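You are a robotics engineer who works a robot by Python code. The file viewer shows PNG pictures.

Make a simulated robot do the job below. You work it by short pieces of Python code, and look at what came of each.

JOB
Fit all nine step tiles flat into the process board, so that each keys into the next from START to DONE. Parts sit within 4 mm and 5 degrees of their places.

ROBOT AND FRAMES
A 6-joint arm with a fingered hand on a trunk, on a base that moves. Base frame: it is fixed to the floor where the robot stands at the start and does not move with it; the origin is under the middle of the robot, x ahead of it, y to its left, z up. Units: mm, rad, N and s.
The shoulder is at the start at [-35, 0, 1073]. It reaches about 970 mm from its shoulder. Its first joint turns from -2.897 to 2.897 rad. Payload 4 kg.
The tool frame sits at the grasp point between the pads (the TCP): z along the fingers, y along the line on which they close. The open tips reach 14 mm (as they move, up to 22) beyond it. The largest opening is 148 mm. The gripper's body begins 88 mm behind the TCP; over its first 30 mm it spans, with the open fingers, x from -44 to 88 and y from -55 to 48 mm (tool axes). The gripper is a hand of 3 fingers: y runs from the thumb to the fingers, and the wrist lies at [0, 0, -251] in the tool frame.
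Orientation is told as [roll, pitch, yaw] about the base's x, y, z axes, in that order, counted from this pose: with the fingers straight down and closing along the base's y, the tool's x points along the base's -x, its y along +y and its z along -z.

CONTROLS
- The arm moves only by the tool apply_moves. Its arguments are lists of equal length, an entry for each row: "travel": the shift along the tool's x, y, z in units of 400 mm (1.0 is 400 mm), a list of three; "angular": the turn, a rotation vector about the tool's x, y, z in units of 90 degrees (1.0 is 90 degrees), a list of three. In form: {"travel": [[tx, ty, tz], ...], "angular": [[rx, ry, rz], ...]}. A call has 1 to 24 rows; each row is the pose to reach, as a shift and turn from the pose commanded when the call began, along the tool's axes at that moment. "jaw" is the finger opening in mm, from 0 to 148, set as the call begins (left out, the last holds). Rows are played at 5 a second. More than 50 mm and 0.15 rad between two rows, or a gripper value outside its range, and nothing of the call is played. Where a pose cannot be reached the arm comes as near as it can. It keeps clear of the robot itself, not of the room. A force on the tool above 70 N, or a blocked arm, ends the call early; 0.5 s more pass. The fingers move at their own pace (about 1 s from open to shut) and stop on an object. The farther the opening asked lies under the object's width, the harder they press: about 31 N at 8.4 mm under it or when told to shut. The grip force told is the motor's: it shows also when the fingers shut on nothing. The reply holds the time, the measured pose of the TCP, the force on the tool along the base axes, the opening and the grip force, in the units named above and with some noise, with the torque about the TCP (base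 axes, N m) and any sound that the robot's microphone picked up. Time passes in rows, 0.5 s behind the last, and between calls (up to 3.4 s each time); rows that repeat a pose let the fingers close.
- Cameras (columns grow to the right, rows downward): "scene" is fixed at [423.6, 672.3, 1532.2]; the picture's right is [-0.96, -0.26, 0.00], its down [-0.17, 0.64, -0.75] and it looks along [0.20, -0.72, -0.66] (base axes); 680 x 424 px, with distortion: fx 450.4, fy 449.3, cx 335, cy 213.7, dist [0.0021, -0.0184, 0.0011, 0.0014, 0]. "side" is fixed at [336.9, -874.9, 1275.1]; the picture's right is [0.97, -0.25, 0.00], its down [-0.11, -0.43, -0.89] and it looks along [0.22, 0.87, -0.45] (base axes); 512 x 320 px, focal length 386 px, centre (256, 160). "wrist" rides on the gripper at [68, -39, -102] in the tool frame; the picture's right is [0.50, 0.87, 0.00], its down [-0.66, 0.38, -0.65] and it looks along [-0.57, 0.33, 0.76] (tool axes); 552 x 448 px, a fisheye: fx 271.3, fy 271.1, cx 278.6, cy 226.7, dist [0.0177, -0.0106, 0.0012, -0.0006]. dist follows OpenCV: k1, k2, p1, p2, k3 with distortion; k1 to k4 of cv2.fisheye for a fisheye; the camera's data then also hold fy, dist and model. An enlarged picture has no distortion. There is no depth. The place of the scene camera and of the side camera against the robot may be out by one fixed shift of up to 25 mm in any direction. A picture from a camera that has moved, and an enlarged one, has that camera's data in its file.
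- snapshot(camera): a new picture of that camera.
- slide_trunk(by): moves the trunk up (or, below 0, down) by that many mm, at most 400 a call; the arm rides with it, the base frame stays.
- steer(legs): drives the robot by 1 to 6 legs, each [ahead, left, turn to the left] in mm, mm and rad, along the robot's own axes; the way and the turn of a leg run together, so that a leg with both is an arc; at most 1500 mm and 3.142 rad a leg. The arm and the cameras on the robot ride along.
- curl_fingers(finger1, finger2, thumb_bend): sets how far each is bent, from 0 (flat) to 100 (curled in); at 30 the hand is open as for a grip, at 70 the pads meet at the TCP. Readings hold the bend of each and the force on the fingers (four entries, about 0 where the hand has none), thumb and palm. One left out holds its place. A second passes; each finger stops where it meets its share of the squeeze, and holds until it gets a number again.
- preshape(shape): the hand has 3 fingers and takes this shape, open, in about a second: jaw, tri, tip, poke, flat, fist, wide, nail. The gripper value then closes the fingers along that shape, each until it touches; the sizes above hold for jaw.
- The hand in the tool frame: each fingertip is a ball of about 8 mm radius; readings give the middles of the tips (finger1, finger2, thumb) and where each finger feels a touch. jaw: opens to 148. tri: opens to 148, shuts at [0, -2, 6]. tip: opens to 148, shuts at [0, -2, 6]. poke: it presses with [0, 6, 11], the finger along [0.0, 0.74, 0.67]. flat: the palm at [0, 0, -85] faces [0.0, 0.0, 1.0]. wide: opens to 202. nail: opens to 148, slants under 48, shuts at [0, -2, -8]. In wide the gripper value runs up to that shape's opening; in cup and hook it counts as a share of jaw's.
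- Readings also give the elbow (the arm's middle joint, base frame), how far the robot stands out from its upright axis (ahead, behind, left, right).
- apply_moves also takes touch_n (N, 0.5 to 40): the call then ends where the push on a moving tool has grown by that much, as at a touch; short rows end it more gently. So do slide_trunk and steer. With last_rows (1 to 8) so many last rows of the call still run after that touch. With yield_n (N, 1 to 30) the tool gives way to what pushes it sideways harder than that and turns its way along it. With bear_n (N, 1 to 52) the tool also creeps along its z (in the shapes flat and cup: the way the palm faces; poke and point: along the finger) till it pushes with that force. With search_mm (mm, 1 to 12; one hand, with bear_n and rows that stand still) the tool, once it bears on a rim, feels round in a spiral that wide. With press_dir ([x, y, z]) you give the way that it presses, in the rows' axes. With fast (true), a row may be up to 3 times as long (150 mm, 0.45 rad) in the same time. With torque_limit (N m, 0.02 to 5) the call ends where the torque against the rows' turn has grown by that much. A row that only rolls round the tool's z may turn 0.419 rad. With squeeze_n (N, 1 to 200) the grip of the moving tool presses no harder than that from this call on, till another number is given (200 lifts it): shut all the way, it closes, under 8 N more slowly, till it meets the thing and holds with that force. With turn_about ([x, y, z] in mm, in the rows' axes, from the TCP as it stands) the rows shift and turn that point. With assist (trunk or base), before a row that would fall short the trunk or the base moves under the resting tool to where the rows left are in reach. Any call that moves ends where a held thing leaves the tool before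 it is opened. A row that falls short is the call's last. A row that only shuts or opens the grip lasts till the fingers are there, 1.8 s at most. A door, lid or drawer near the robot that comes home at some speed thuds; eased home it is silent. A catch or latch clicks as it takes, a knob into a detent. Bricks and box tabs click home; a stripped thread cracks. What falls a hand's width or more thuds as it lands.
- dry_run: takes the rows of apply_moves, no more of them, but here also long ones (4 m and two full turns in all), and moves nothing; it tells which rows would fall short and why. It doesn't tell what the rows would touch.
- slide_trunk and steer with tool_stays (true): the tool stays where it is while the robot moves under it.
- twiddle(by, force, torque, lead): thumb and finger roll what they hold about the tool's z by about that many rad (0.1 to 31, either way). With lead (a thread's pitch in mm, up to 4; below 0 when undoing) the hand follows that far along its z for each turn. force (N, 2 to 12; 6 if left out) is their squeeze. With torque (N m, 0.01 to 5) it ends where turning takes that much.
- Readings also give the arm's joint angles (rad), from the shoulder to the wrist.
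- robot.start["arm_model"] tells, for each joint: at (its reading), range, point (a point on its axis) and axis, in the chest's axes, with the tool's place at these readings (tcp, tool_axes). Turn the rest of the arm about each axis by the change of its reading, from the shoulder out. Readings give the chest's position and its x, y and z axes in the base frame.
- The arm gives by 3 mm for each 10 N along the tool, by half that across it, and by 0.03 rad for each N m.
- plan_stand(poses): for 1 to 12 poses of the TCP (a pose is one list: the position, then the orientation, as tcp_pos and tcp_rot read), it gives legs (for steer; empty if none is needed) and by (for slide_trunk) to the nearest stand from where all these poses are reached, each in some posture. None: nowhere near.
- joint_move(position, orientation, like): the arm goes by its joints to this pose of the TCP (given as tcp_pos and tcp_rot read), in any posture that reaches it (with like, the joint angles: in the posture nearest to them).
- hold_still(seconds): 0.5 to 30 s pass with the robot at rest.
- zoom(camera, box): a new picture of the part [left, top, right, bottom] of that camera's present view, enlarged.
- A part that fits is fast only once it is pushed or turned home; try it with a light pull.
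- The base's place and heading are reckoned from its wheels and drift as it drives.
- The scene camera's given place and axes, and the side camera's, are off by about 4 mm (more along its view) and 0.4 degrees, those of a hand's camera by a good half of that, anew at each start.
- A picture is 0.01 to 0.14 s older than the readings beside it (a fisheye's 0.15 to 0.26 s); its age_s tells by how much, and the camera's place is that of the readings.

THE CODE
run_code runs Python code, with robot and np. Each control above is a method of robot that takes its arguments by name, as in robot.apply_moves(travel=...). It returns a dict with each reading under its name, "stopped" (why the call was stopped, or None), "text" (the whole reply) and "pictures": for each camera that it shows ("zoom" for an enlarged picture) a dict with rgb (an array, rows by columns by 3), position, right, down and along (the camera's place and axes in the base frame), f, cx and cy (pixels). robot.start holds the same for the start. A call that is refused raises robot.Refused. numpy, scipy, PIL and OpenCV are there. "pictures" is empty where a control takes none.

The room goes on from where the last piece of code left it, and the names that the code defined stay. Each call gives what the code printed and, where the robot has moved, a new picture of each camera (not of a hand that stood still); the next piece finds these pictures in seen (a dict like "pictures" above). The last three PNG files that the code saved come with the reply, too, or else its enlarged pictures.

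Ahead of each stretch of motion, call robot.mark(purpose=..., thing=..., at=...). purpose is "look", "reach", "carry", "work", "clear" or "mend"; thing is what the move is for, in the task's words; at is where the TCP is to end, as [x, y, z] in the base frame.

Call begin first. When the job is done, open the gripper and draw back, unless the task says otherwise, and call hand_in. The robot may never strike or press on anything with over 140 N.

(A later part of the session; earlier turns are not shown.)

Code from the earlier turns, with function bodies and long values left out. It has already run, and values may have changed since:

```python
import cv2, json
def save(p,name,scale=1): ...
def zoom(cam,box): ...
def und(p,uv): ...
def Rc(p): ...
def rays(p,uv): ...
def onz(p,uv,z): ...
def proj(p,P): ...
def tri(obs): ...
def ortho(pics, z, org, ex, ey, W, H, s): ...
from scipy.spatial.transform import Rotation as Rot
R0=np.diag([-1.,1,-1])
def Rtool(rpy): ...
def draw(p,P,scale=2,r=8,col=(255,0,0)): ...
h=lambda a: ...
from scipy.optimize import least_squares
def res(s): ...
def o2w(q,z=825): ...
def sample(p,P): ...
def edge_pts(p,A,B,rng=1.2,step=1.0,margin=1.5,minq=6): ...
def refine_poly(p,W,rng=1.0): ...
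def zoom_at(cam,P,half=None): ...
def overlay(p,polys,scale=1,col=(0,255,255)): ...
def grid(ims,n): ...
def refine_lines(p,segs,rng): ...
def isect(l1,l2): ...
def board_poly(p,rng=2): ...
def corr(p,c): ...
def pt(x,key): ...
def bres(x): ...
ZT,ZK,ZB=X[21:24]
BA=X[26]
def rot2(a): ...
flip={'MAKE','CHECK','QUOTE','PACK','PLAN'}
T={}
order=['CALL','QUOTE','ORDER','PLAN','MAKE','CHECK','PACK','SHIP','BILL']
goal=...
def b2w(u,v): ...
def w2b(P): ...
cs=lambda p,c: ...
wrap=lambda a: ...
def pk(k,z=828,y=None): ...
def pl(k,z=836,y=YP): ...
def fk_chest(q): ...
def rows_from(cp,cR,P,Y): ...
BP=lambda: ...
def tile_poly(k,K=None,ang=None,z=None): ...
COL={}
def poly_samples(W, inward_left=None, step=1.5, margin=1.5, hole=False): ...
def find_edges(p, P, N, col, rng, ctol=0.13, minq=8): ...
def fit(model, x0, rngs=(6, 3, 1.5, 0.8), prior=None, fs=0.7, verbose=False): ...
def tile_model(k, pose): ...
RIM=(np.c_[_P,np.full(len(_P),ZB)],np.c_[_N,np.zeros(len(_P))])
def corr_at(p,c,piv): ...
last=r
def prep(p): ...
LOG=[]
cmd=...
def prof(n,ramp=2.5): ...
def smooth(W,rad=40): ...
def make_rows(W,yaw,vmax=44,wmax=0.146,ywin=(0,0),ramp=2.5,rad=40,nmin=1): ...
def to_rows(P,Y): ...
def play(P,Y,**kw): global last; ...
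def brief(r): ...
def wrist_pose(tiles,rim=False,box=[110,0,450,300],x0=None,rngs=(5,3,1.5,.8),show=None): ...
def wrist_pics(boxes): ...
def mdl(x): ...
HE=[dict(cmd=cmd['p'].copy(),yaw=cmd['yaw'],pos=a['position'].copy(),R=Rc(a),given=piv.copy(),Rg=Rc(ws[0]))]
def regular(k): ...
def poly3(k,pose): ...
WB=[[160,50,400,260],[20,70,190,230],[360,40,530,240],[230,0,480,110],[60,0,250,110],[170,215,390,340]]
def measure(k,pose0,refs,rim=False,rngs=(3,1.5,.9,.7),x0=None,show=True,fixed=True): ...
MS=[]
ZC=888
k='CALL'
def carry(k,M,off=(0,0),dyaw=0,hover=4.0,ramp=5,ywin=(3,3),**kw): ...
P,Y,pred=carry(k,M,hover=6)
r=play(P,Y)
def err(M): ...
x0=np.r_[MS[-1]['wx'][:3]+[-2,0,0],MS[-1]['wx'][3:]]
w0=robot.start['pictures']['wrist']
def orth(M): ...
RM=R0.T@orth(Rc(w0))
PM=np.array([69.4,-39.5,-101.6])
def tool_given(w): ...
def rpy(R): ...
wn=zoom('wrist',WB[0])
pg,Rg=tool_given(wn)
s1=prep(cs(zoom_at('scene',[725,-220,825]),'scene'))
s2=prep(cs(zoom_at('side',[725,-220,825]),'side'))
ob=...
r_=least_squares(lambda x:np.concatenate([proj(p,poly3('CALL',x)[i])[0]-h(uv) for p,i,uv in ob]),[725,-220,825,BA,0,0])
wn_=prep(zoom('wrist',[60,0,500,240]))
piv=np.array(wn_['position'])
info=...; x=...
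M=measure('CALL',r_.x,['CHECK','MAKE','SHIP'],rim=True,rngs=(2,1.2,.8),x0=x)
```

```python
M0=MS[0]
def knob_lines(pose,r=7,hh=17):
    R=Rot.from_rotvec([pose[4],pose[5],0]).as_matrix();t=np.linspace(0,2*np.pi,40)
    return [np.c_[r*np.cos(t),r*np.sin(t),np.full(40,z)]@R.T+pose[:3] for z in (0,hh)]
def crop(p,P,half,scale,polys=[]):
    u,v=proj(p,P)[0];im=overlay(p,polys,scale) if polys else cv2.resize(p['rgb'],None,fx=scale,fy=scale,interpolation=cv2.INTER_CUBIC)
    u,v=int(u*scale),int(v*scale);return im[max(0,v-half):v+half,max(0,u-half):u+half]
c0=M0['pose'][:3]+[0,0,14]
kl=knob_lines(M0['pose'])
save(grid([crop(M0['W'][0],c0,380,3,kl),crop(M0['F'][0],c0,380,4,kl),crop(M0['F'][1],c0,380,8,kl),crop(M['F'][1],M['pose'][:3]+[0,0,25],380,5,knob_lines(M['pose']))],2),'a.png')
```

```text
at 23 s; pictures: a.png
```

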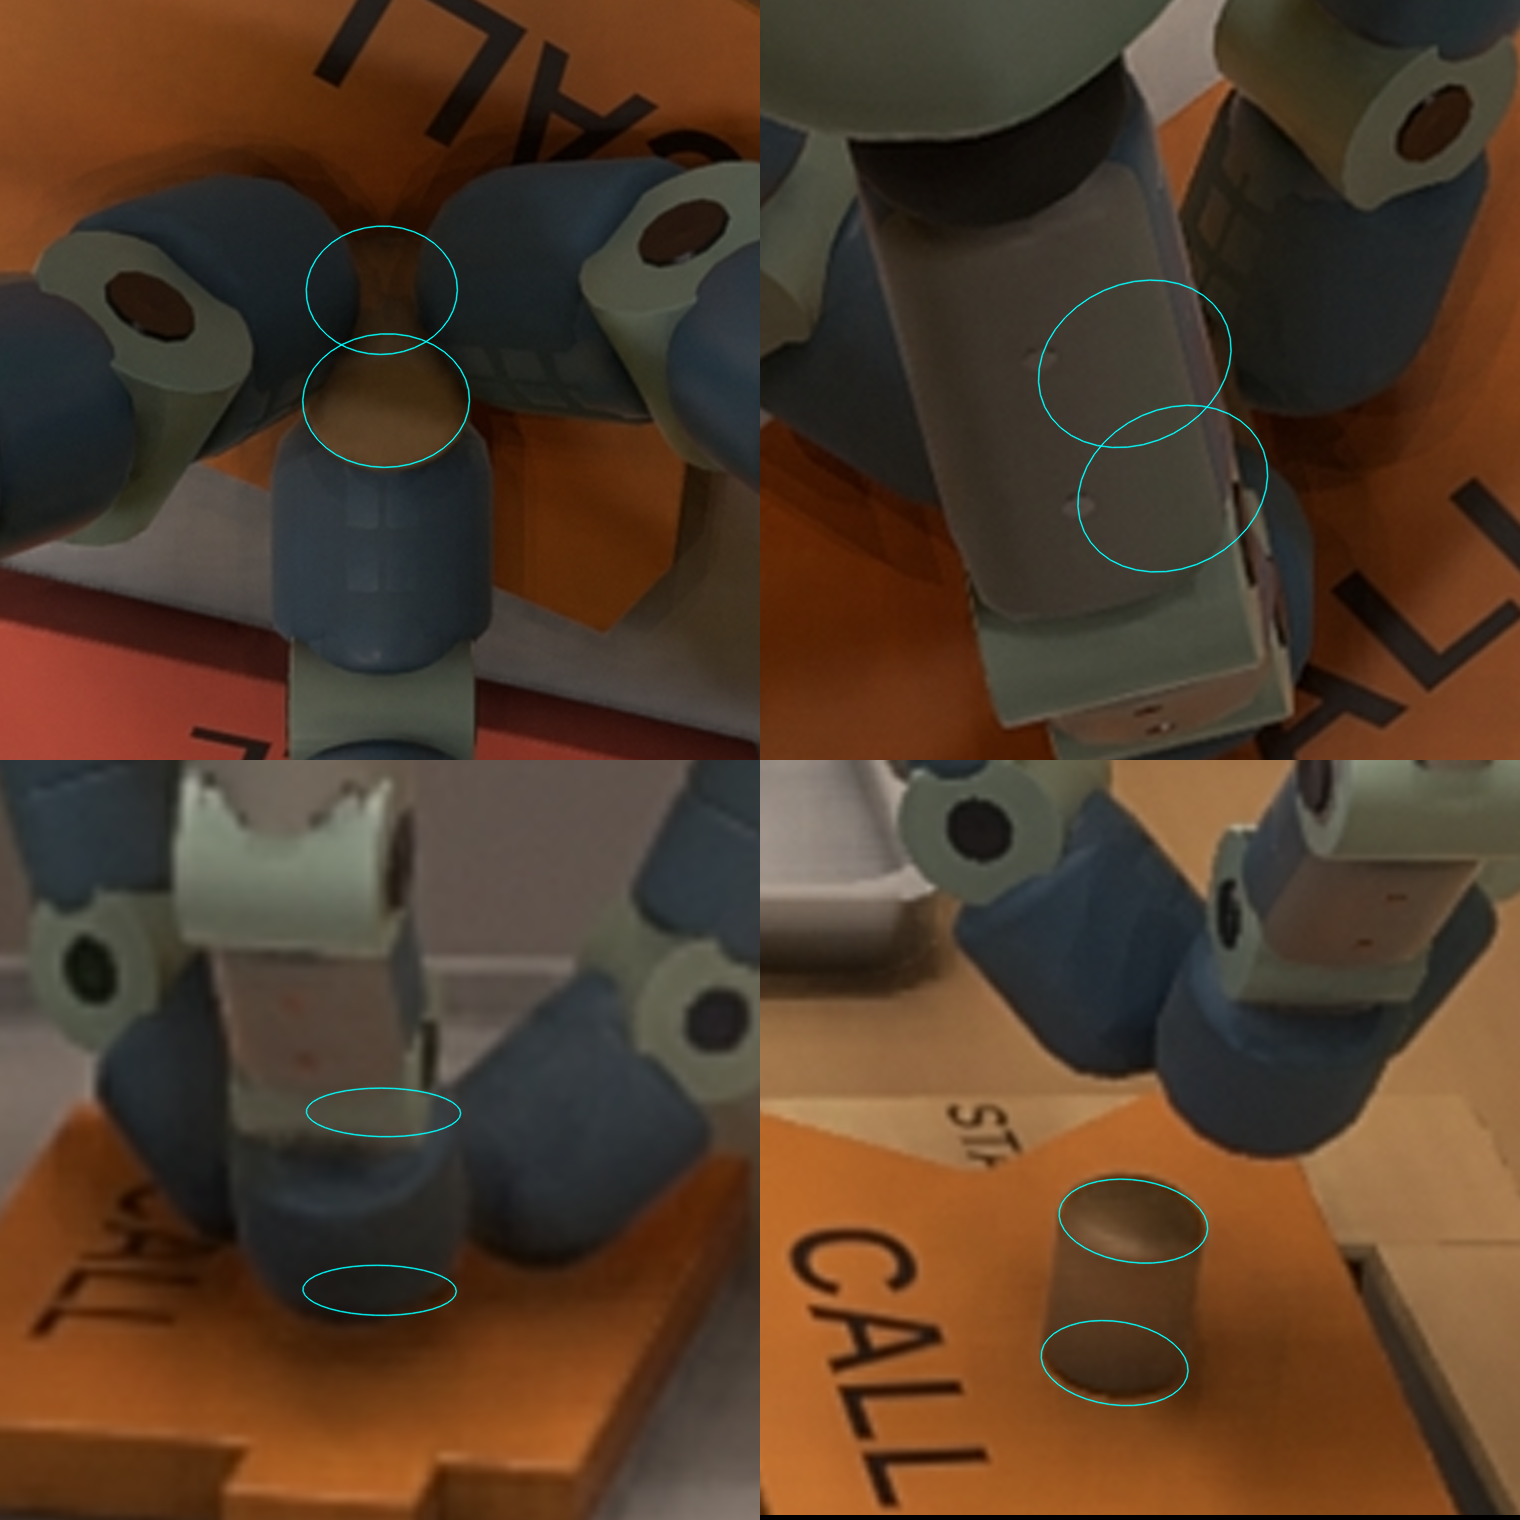

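```python
def Rof(yaw,tilt): return Rot.from_rotvec([tilt[0],tilt[1],0]).as_matrix()@Rtool([0,0,yaw])
def setcmd(p,yaw,tilt):
    cmd['p']=np.array(p,float);cmd['yaw']=float(yaw);cmd['tilt']=np.array(tilt,float);cmd['R']=Rof(yaw,tilt)
def to_rows(P,Y,TL=None):
    if TL is None: TL=[cmd['tilt']]*len(P)
    tr=[(cmd['R'].T@(p-cmd['p'])/400).tolist() for p in P];an=[];pv=np.zeros(3)
    for y,t in zip(Y,TL):
        rv=Rot.from_matrix(cmd['R'].T@Rof(y,t)).as_rotvec();n=np.linalg.norm(rv)
        if n>1:
            alt=rv*(1-2*np.pi/n)
            if np.linalg.norm(alt-pv)<np.linalg.norm(rv-pv): rv=alt
        pv=rv;an.append((rv/(np.pi/2)).tolist())
    return tr,an
def play(P,Y,tilt=None,tw=None,**kw):
    global last
    n=len(P);t1=cmd['tilt'] if tilt is None else np.array(tilt,float)
    g=prof(n,2) if tw is None else np.array(tw)
    TL=[cmd['tilt']+(t1-cmd['tilt'])*s for s in g]
    tr,an=to_rows(P,Y,TL)
    r=robot.apply_moves(travel=tr,angular=an,**kw);last=r
    if r['stopped'] is None: setcmd(P[-1],Y[-1],t1)
    else: print('STOPPED:',r['stopped'])
    LOG.append(dict(cmd=cmd['p'].copy(),yaw=cmd['yaw'],r={k:v for k,v in r.items() if k!='pictures'}))
    return r
MT=np.array([65.2,-38.1,-99.0])
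yaw=-0.2295-0.006;tl=[0.004,0.004]
setcmd(M['cam']-Rof(yaw,tl)@MT,yaw,tl);print(cmd)
GD=17.5   # TCP above the tile's top in a grip
pose=M['pose'];nz=Rot.from_rotvec([pose[4],pose[5],0]).apply([0,0,1])
G=pose[:3]+nz*GD;print(G)
P=[cmd['p']+(G+nz*28-cmd['p'])*s for s in (.3,.75)]+[G+nz*d for d in (26,20,14,9,5,2,.5,0)]
robot.mark(purpose='mend',thing='CALL tile',at=[float(v) for v in G])
r=play(np.array(P),[cmd['yaw']]*len(P),tilt=pose[4:6],tw=[.25,.6,.9]+[1]*7,jaw=34,touch_n=4);brief(r)
M=measure('CALL',pose,['CHECK','MAKE','SHIP'],rim=True,rngs=(3,2,1.2,.8),x0=M['wx']);err(M)
print('tile in tool',cmd['R'].T@(M['pose'][:3]-cmd['p']),'cam in tool',cmd['R'].T@(M['cam']-cmd['p']))
```

```text
{'p': array([ 732.15220511, -224.89768156,  878.9570776 ]), 'R': array([[-0.97238815,  0.23333513, -0.00399998],
       [ 0.23331957,  0.97239189,  0.00399998],
       [ 0.00482288,  0.00295626, -0.999984  ]]), 'yaw': -0.23550000000000001, 'tilt': array([0.004, 0.004])}
[ 725.84593659 -217.65789065  845.08251682]
t 24.8 pos [723.3, -211.7, 843.3] rot [0.11, -0.029, -0.23] cmd [ 725.8 -217.7  845.1] -0.2355 F [0.3, -0.2, -0.2] M [0.03, -0.01, -0.04] open 34.3 grip 0.1 [0.0, 0.0, 0.0, 0.1, 0.0, 0.1] tips [[21.4, 13.5, 6.1], [-21.7, 12.7, 5.8], [0.0, -25.8, 6.5]] q [1.785, 0.969, 0.0, 1.267, 0.34, 0.967, -1.984]
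["joints allow a turn about the tool's z of: [4.887, -0.873]", 'trunk travel left (down, up): [-225.0, 92.0]', 'chest position: [137.9, -1.2, 1077.2]']
wx [ 6.8829e+00 -2.9431e+00 -1.4203e+00 -4.4000e-03  1.4000e-03 -6.0000e-03] fixed shifts [ 0.01 -0.13 -0.09 -0.47] n [136, 127, 148] 288 med 0.049 inl 0.97
pose [ 7.269421e+02 -2.155219e+02  8.276416e+02 -1.787700e+00  1.066000e-01
 -5.900000e-02] tile-cmd [  1.1    2.14 -17.44] cam in cmd tool [ 68.75 -48.46 -92.3 ] tile in cam [  0.58 -17.91 138.23]
ERR u,v [-13.42   6.38] yaw deg 1.25 top above rim 6.85 tilt [ 0.107 -0.059]
tile in tool [-0.03226301  0.41425086 17.60050828] cam in tool [ 65.82895093 -37.98623473 -99.08642916]
at 25 s; pictures: scene, wrist, side, m.png
```

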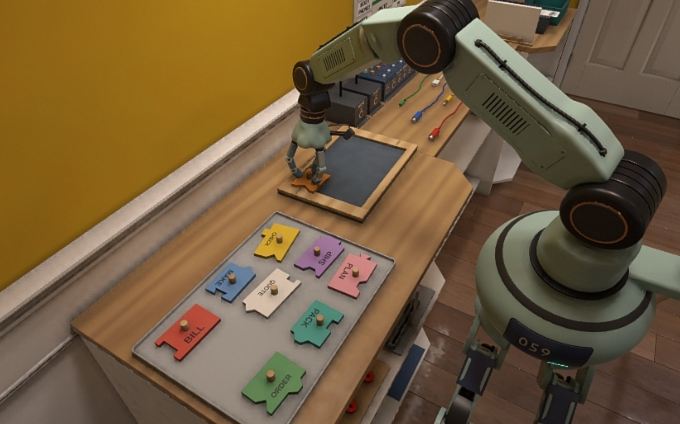

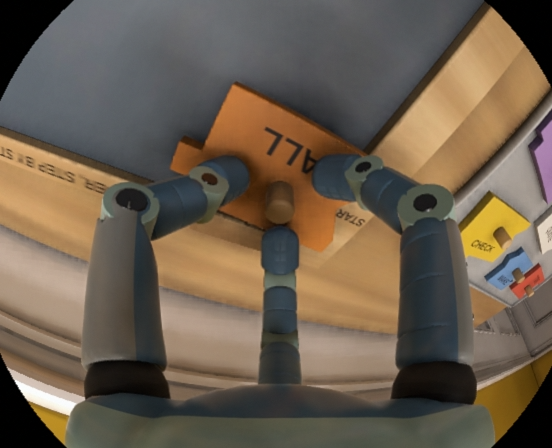

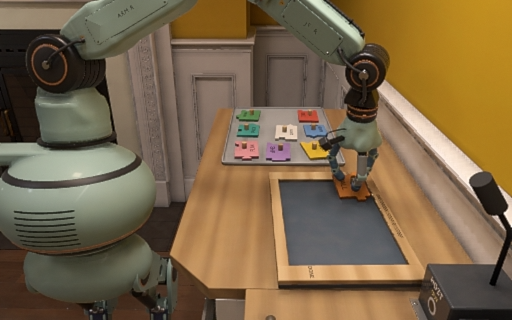

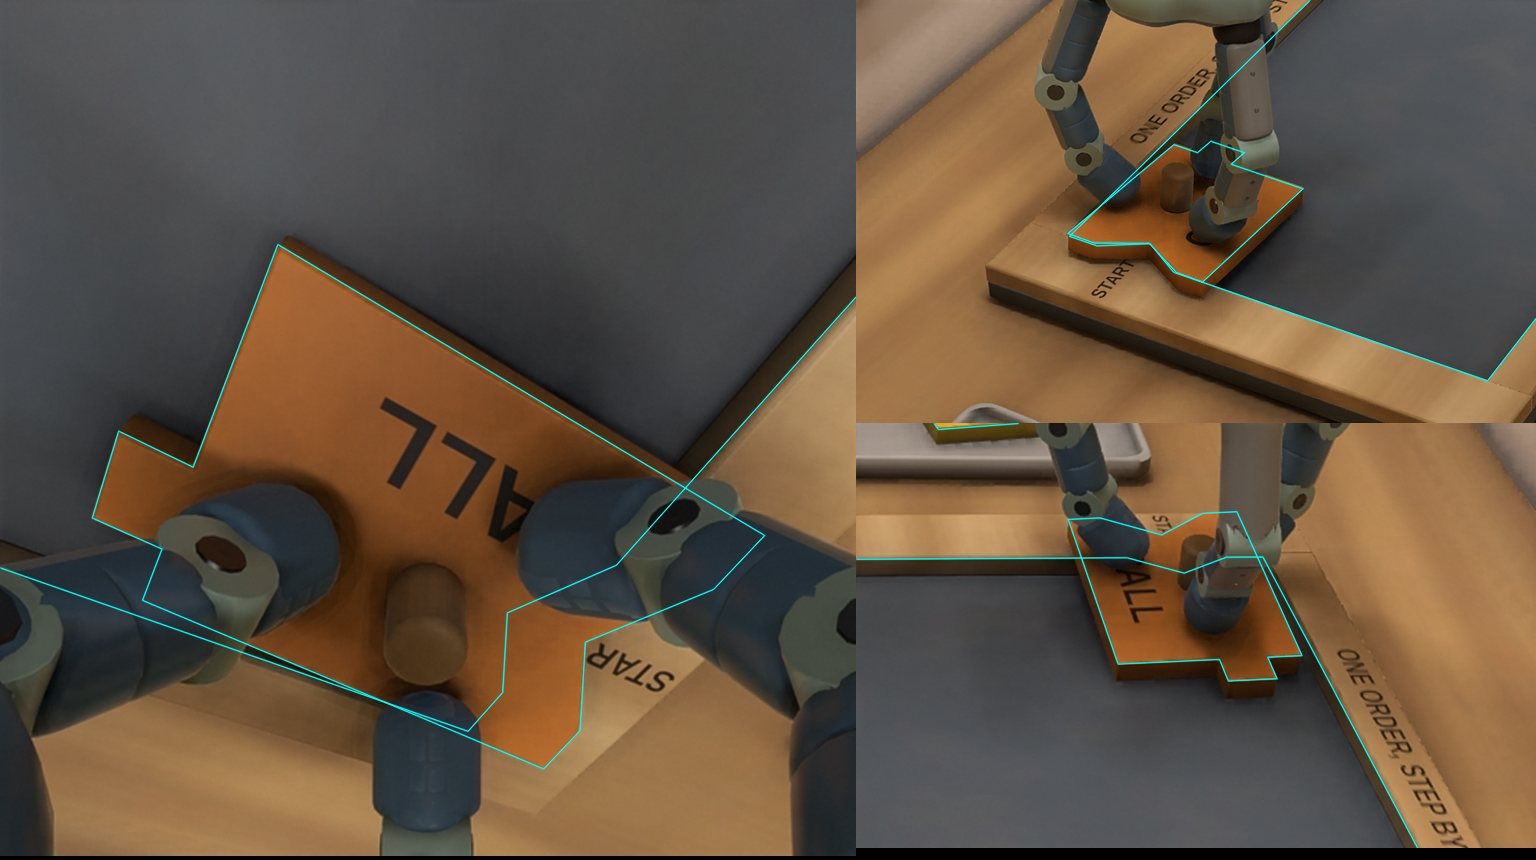

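```python
def Rp(pose): return Rot.from_rotvec([pose[4],pose[5],0]).as_matrix()@Rot.from_rotvec([0,0,pose[3]]).as_matrix()
def inhand(M):
    Rr=M['camR'].T@Rp(M['pose']);t=M['camR'].T@(M['pose'][:3]-M['cam']);return t,Rr
ref=inhand(M)
def creep(M):
    t,Rr=inhand(M);print('in-hand shift (tool)',(RM@(t-ref[0])).round(2),'turn',(RM@Rot.from_matrix(Rr@ref[1].T).as_rotvec()).round(3))
r=play([cmd['p']]*2,[cmd['yaw']]*2,jaw=0,squeeze_n=8);brief(r)
tgt=np.r_[b2w(*goal['CALL']),ZB+8+4+17.6];yaw=cmd['yaw']+wrap(BA-M['pose'][3])
robot.mark(purpose='mend',thing='CALL tile',at=[float(v) for v in tgt])
p0=cmd['p'].copy()
P=np.array([p0+[0,0,2],p0+[0,0,5]+(tgt-p0)*[.1,.1,0]]+[np.r_[(p0+(tgt-p0)*s)[:2],tgt[2]+e] for s,e in ((.35,1),(.65,1),(.9,.5),(1,0))])
g=np.array([0,.15,.45,.75,.95,1])
r=play(P,cmd['yaw']+(yaw-cmd['yaw'])*g,tilt=[-.007,.004],tw=g);brief(r)
M=measure('CALL',np.r_[tgt-[0,0,17.6],BA,0,0],['CHECK','MAKE','SHIP'],rim=True,rngs=(3,2,1.2,.8),x0=M['wx']);err(M);creep(M)
```

```text
t 26.5 pos [723.2, -211.8, 842.9] rot [0.11, -0.029, -0.23] cmd [ 725.8 -217.7  845.1] -0.2355 F [0.4, -0.1, 0.5] M [0.01, 0.01, 0.0] open 9.7 grip 5.6 [4.7, 5.4, 0.0, 0.0, 5.1, 0.1] tips [[9.0, 5.9, 5.4], [-11.8, 7.6, 5.8], [-0.3, -12.1, 6.9]] q [1.785, 0.969, 0.0, 1.267, 0.34, 0.965, -1.984]
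['mean force: [-0.07, -0.24, 0.24]', 'touch: [[5.3, 3.7, 5.4], [-7.2, 5.0, 6.5], [-0.5, -6.4, 5.9]]', "joints allow a turn about the tool's z of: [4.887, -0.873]", 'trunk travel left (down, up): [-225.0, 92.0]', 'chest position: [137.9, -1.2, 1077.2]']
t 28.1 pos [727.8, -224.8, 849.3] rot [-0.009, 0.001, -0.248] cmd [ 730.  -230.1  850.4] -0.2573 F [0.1, 0.1, 0.0] M [0.01, -0.01, -0.01] open 9.7 grip 5.4 [4.5, 5.3, 0.0, 0.0, 5.2, 0.0] tips [[9.0, 5.9, 5.4], [-13.1, 7.0, 6.3], [-0.3, -12.1, 6.9]] q [1.756, 0.981, 0.0, 1.208, 0.185, 0.993, -1.836]
['touch: [[5.1, 3.1, 5.7], [-8.4, 4.9, 6.1], [-0.9, -6.1, 5.7]]', "joints allow a turn about the tool's z of: [4.712, -1.047]", 'trunk travel left (down, up): [-225.0, 92.0]', 'chest position: [137.9, -1.3, 1077.2]']
wx [ 6.1583e+00 -3.5042e+00 -1.6875e+00  3.0000e-03  6.0000e-04 -1.0600e-02] fixed shifts [ 0.   -0.03 -0.14 -0.56] n [145, 139, 152] 311 med 0.077 inl 0.91
pose [ 7.295815e+02 -2.293368e+02  8.330028e+02 -1.789300e+00  1.030000e-02
 -1.900000e-03] tile-cmd [ -0.39   0.74 -17.39] cam in cmd tool [ 66.68 -37.43 -99.22] tile in cam [  0.54 -17.39 138.25]
ERR u,v [-0.63  0.55] yaw deg 1.16 top above rim 12.21 tilt [ 0.01  -0.002]
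in-hand shift (tool) [-0.37  0.17 -0.32] turn [-0.005  0.001 -0.023]
at 28 s; pictures: scene, wrist, side, m.png
```

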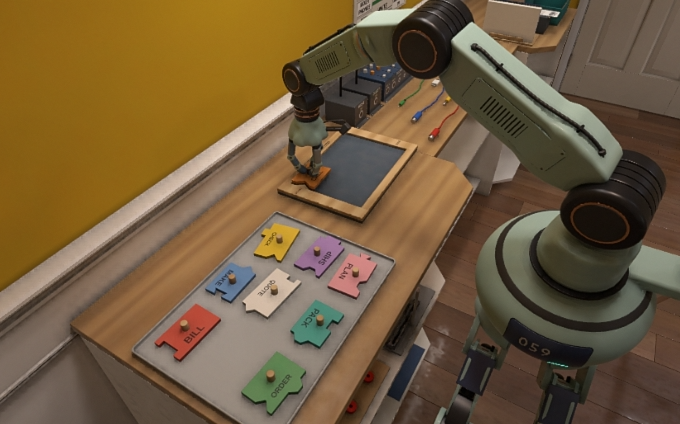

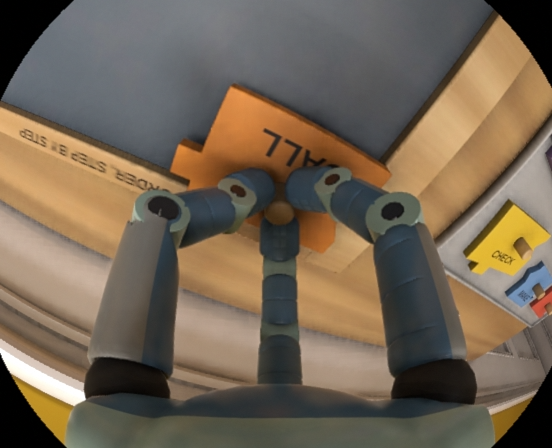

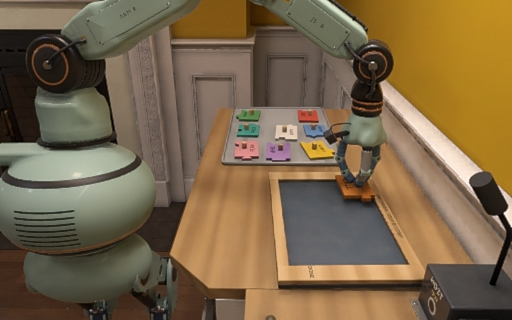

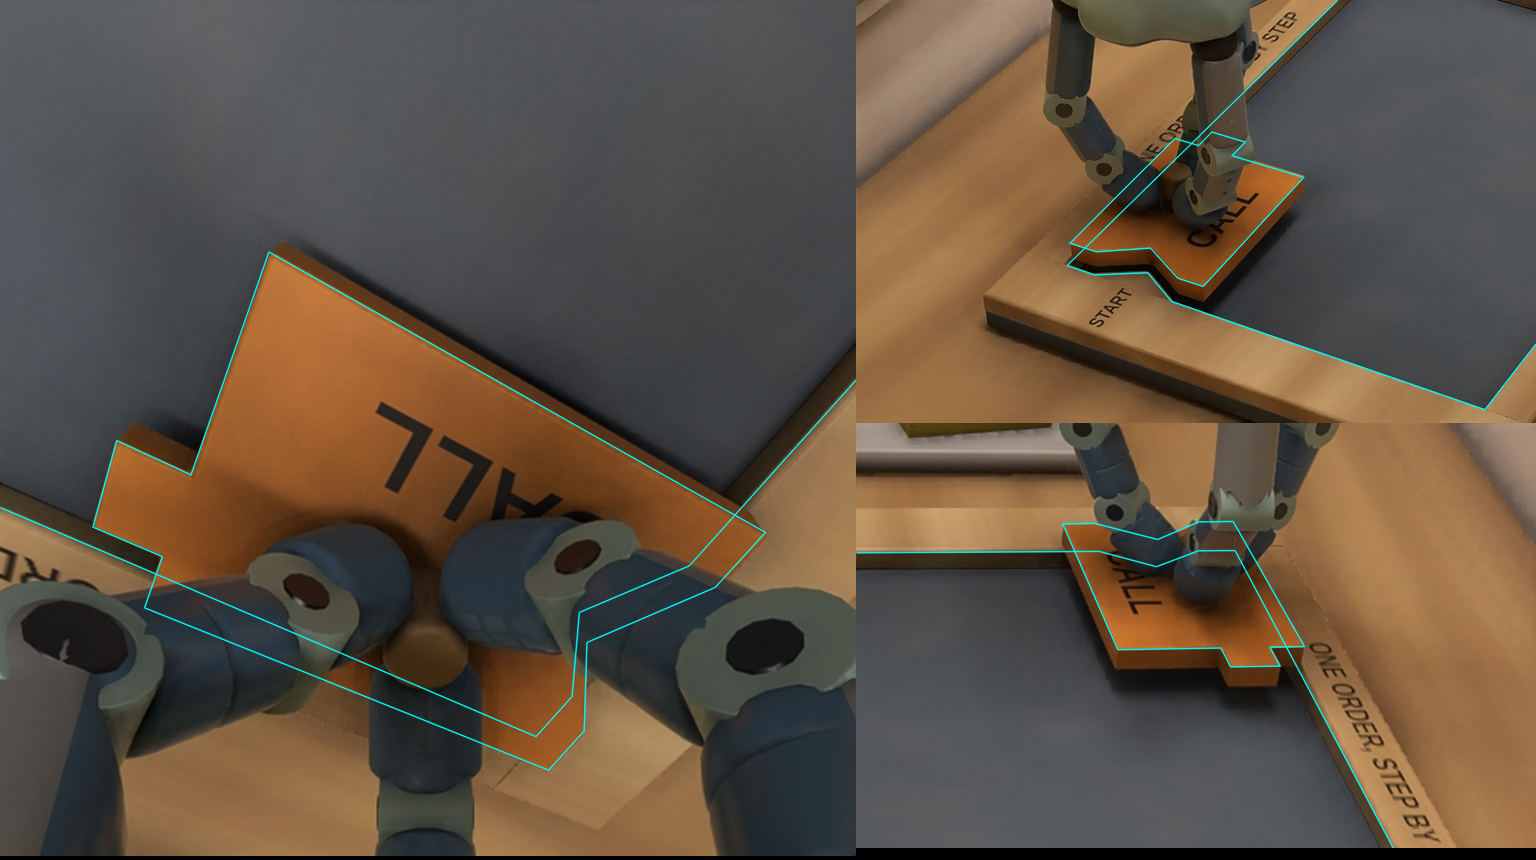

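```python
ref=inhand(M)
r=robot.hold_still(seconds=4);last=r;brief(r)
M=measure('CALL',M['pose'],['CHECK','MAKE','SHIP'],rim=True,rngs=(3,2,1.2,.8),x0=M['wx']);err(M);creep(M)
```

```text
t 32.1 pos [727.7, -224.7, 849.2] rot [-0.01, 0.003, -0.252] cmd [ 730.  -230.1  850.4] -0.2573 F [0.4, -0.7, -1.0] M [0.0, 0.05, -0.01] open 9.7 grip 7.3 [5.6, 6.7, 0.0, 0.0, 6.7, 0.0] tips [[10.6, 6.1, 5.1], [-13.1, 7.0, 6.3], [0.8, -10.3, 5.2]] q [1.756, 0.981, 0.0, 1.208, 0.185, 0.993, -1.836]
['mean force: [-0.11, 0.06, -0.35]', 'touch: [[5.1, 2.9, 6.4], [-7.5, 5.6, 6.3], [-1.1, -6.6, 6.4]]', 'trunk travel left (down, up): [-225.0, 92.0]', 'chest position: [137.9, -1.2, 1077.2]']
wx [ 6.7726e+00 -3.3771e+00 -1.6199e+00 -5.1000e-03  6.2000e-03 -5.7000e-03] fixed shifts [ 0.02 -0.14 -0.2  -0.57] n [146, 149, 150] 312 med 0.066 inl 0.92
pose [ 7.292471e+02 -2.291739e+02  8.330830e+02 -1.804700e+00  2.540000e-02
  1.810000e-02] tile-cmd [ -0.72   0.9  -17.31] cam in cmd tool [ 66.26 -36.98 -99.29] tile in cam [  1.   -16.99 137.82]
ERR u,v [-0.7   0.91] yaw deg 0.28 top above rim 12.29 tilt [0.025 0.018]
in-hand shift (tool) [ 0.21  0.41 -0.6 ] turn [-0.019  0.02   0.019]
at 32 s; pictures: scene, wrist, side, m.png
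```

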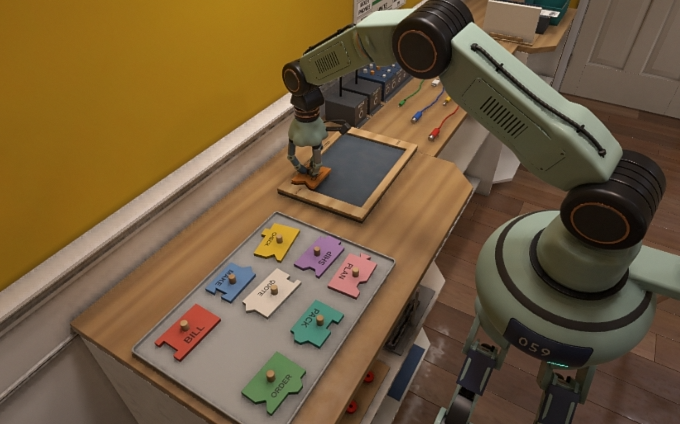

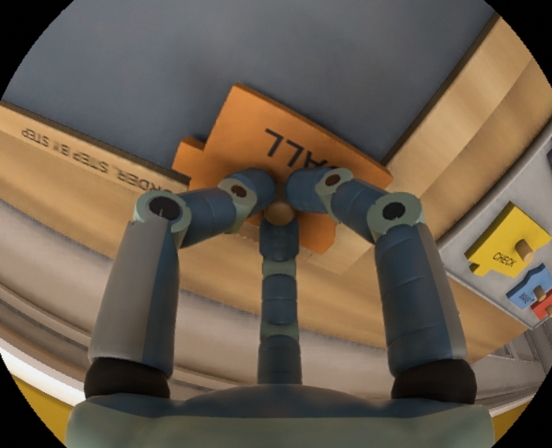

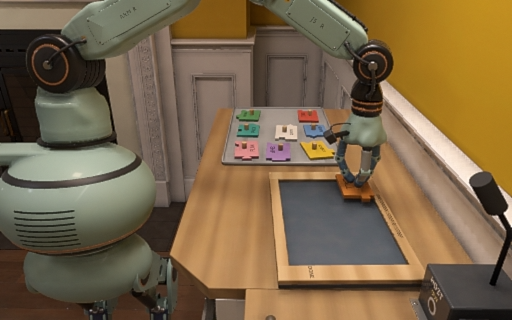

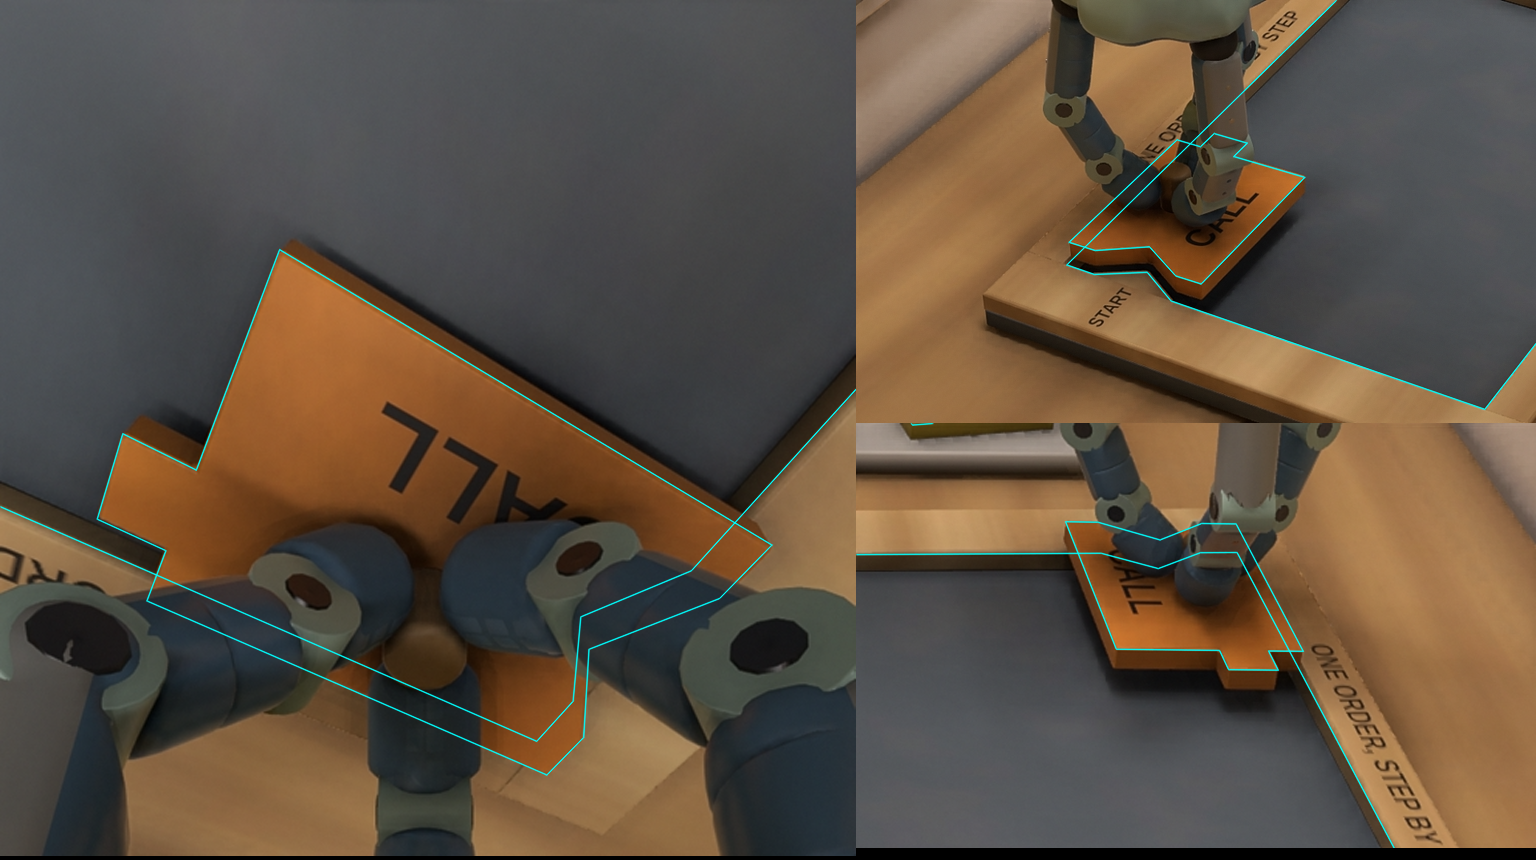

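```python
def tool_for(M,xy,z,ang,tilt=(0,0)):
    # tool pose that puts the held tile at that pose
    Rg_=Rp(np.r_[0,0,0,ang,tilt]);D=Rg_@Rp(M['pose']).T
    p=np.r_[xy,z]+D@(M['cmdp']-M['pose'][:3]);R=D@M['cmdR']
    zt=-R[:,2];ax=np.cross([0,0,1.],zt);s=np.linalg.norm(ax);tl=(ax/max(s,1e-12)*np.arcsin(s))[:2]
    Rz_=Rot.from_rotvec([-tl[0],-tl[1],0]).as_matrix()@R@R0
    y=np.arctan2(Rz_[1,0],Rz_[0,0]);y=cmd['yaw']+wrap(y-cmd['yaw'])
    return p,y,tl
def tag(M): M['cmdp']=cmd['p'].copy();M['cmdR']=cmd['R'].copy();return M
def insert(M,entry,final,aE=0,aF=0,press=0.3,touch=4,stop_at=None):
    tag(M);top=M['pose'][2]-ZB
    hs=[top-.6*(top-10)*.6,10.3,9.3,8.2,6.8,5.2,3.6,2.2,1.2,.4,-press]
    fs=[0,0,0,0,0,0,.3,.7,1,1,1]
    if stop_at is not None: n=sum(h_>=stop_at for h_ in hs);hs=hs[:n];fs=fs[:n]
    P=[];Y=[]
    for i,(hh,f) in enumerate(zip(hs,fs)):
        uv=np.array(entry)*(1-f)+np.array(final)*f
        p,y,tl=tool_for(M,b2w(*uv),ZB+hh,BA+aE*(1-f)+aF*f)
        if i==0: p=np.r_[(cmd['p']*.3+p*.7)[:2],p[2]];y=cmd['yaw']*.3+y*.7
        P.append(p);Y.append(y)
    r=play(np.array(P),np.array(Y),tilt=tl,tw=[.7]+[1]*(len(P)-1),touch_n=touch);brief(r)
    return np.r_[b2w(*uv),ZB+max(hh,0),BA+aF,0,0]
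k='CALL';g=np.array(goal[k])
robot.mark(purpose='carry',thing='CALL tile',at=[*map(float,b2w(*goal[k])),838.])
pred=insert(M,g+[.8,.6],g+[-.4,-.45])
M=measure(k,pred,['CHECK','MAKE','SHIP'],rim=True,rngs=(2,1.2,.7,.5),x0=M['wx']);err(M)
```

```text
t 34.5 pos [727.6, -223.7, 837.3] rot [-0.029, -0.019, -0.256] cmd [ 730.9 -230.3  837.8] -0.2622 F [-0.7, 0.1, 2.6] M [0.01, -0.01, 0.03] open 9.7 grip 7.8 [6.1, 7.6, 0.0, 0.1, 7.5, 0.0] tips [[10.6, 6.1, 5.1], [-11.7, 7.7, 5.7], [0.8, -10.3, 5.2]] q [1.745, 0.986, 0.0, 1.236, 0.176, 0.934, -1.815]
['touch: [[4.9, 3.9, 6.1], [-8.0, 5.0, 4.4], [-0.4, -5.2, 5.7]]', "joints allow a turn about the tool's z of: [4.712, -1.047]", 'trunk travel left (down, up): [-225.0, 92.0]', 'chest position: [137.8, -1.1, 1077.2]']
wx [ 5.8428e+00 -3.9554e+00 -1.2707e+00 -6.6000e-03  1.5000e-03 -7.7000e-03] fixed shifts [-0.   -0.06 -0.24 -0.64] n [146, 147, 143] 298 med 0.044 inl 0.97
pose [ 7.306875e+02 -2.295567e+02  8.217095e+02 -1.808600e+00  2.000000e-04
  1.600000e-03] tile-cmd [ -0.22   0.7  -16.12] cam in cmd tool [ 68.98 -34.46 -99.3 ] tile in cam [  1.04 -17.13 137.71]
ERR u,v [-0.67 -0.58] yaw deg 0.05 top above rim 0.92 tilt [0.    0.002]
at 35 s; pictures: scene, wrist, side, m.png
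```

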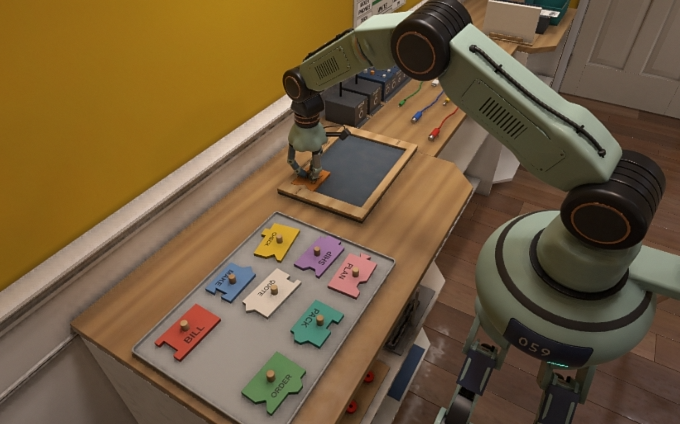

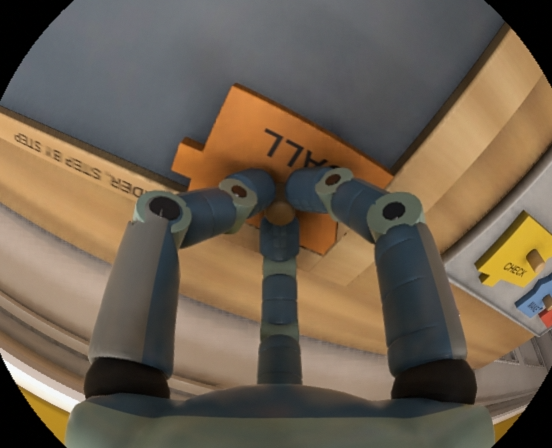

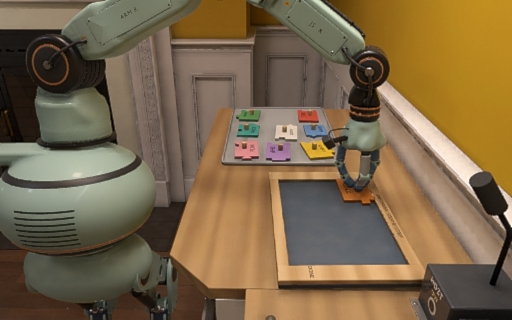

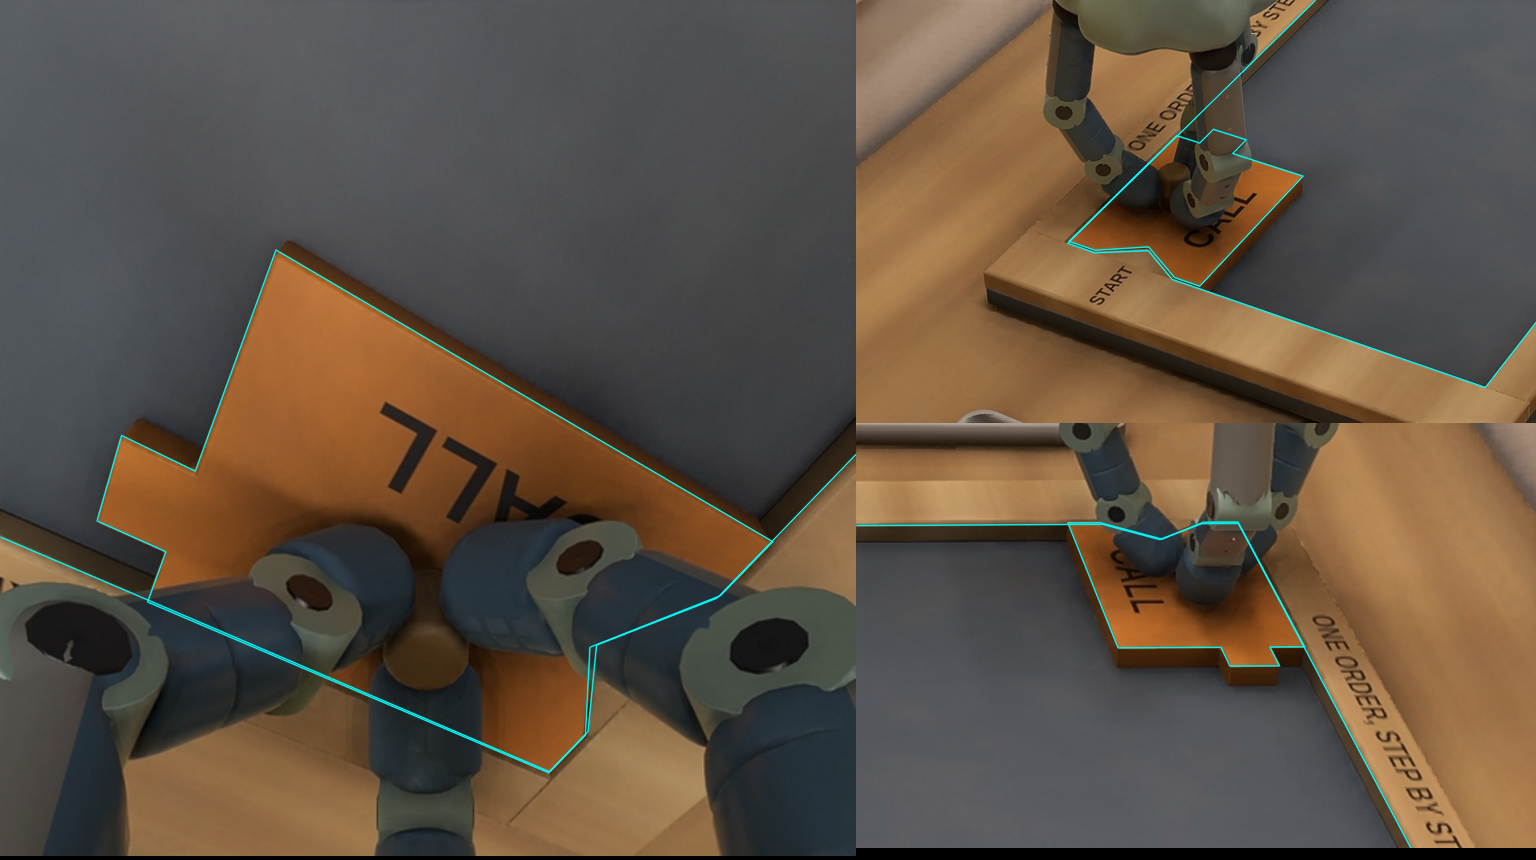

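```python
TOP=0.9
def seat(M):
    k=M['k'];T[k]['pose']=np.r_[M['pose'][:2],ZB+TOP,M['pose'][3]];T[k]['where']='board'
seat(M)
setcmd(cmd['p'],cmd['yaw'],cmd['tilt']+[-.005,0])
def refs_for(k): return [j for j in order if j!=k]
HOV=24
def goto_pick(k,yaw=None,jaw=30):
    yaw=cmd['yaw'] if yaw is None else yaw
    K=T[k]['pose'][:2];p0=cmd['p'].copy();y0=cmd['yaw']
    sv=dict(cmd);cmd['p']=p0+[0,0,1.2]
    P,Y=make_rows([[*p0[:2],878],[*K,874],[*K,ZT+GD+HOV]],yaw,rad=18,ywin=(2,1),ramp=3.5,vmax=47)
    cmd.update(sv)
    P=np.vstack([p0+[0,0,1.2],P]);Y=np.r_[y0,Y]
    robot.mark(purpose='reach',thing=k+' tile',at=[float(K[0]),float(K[1]),float(ZT+GD)])
    tw=np.r_[0,0,0,prof(len(P)-4,2),1]
    r=play(P,Y,tilt=[0,0],tw=tw,jaw=jaw);brief(r);return r
def x0_from_cmd():
    w=zoom('wrist',WB[0]);cam=cmd['p']+cmd['R']@MT
    return np.r_[cam-w['position'],Rot.from_matrix(cmd['R']@RMT@orth(Rc(w)).T).as_rotvec()]
RMT=cmd['R'].T@M['camR'];print(Rot.from_matrix(RMT@RM.T).as_rotvec())
def anchor(M):
    p=M['cam']-cmd['R']@MT
    print('anchor shift',(p-cmd['p']).round(2),'rot',Rot.from_matrix(M['camR']@(cmd['R']@RMT).T).as_rotvec().round(4))
    setcmd(p,cmd['yaw'],cmd['tilt'])
k='QUOTE'
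r=goto_pick(k)
M=measure(k,np.r_[T[k]['pose'],0,0],[j for j in order if T[j]['where']=='tray' and j!=k],rngs=(4,2.5,1.5,.9,.7),x0=x0_from_cmd());print((M['pose'][:4]-T[k]['pose']).round(3));anchor(M)
```

```text
[0.0025855  0.00356071 0.00359891]
t 37.8 pos [678.4, 149.0, 854.3] rot [0.002, 0.0, -0.25] cmd [684.5 143.2 854.4] -0.2622 F [0.3, -0.1, -0.1] M [-0.01, 0.03, 0.04] open 31.0 grip 0.0 [0.0, 0.1, 0.0, 0.1, 0.0, 0.1] tips [[20.4, 10.5, 6.6], [-19.9, 12.0, 6.2], [0.5, -23.6, 5.8]] q [1.14, 0.663, 0.0, 1.63, 0.22, 0.791, -1.262]
["joints allow a turn about the tool's z of: [4.189, -1.745]", 'trunk travel left (down, up): [-225.0, 92.0]', 'chest position: [137.9, -1.1, 1077.2]']
wx [ 9.5918e+00 -4.0272e+00 -2.6676e+00 -5.1000e-03  3.0000e-03 -5.8000e-03] fixed shifts [-0.04  0.03  0.14  0.15] n [149, 167, 200] 2500 med 0.109 inl 0.85
pose [ 6.846612e+02  1.431307e+02  8.127759e+02  1.231200e+00 -7.000000e-04
  1.000000e-04] tile-cmd [  0.13  -0.09 -41.63] cam in cmd tool [  66.14  -38.82 -100.03] tile in cam [  0.35 -33.71 157.57]
[ 0.131 -0.087 -0.129 -0.001]
anchor shift [-1.09 -0.45  1.03] rot [-0.0006  0.      0.0069]
at 38 s; pictures: scene, wrist, side, m.png
```

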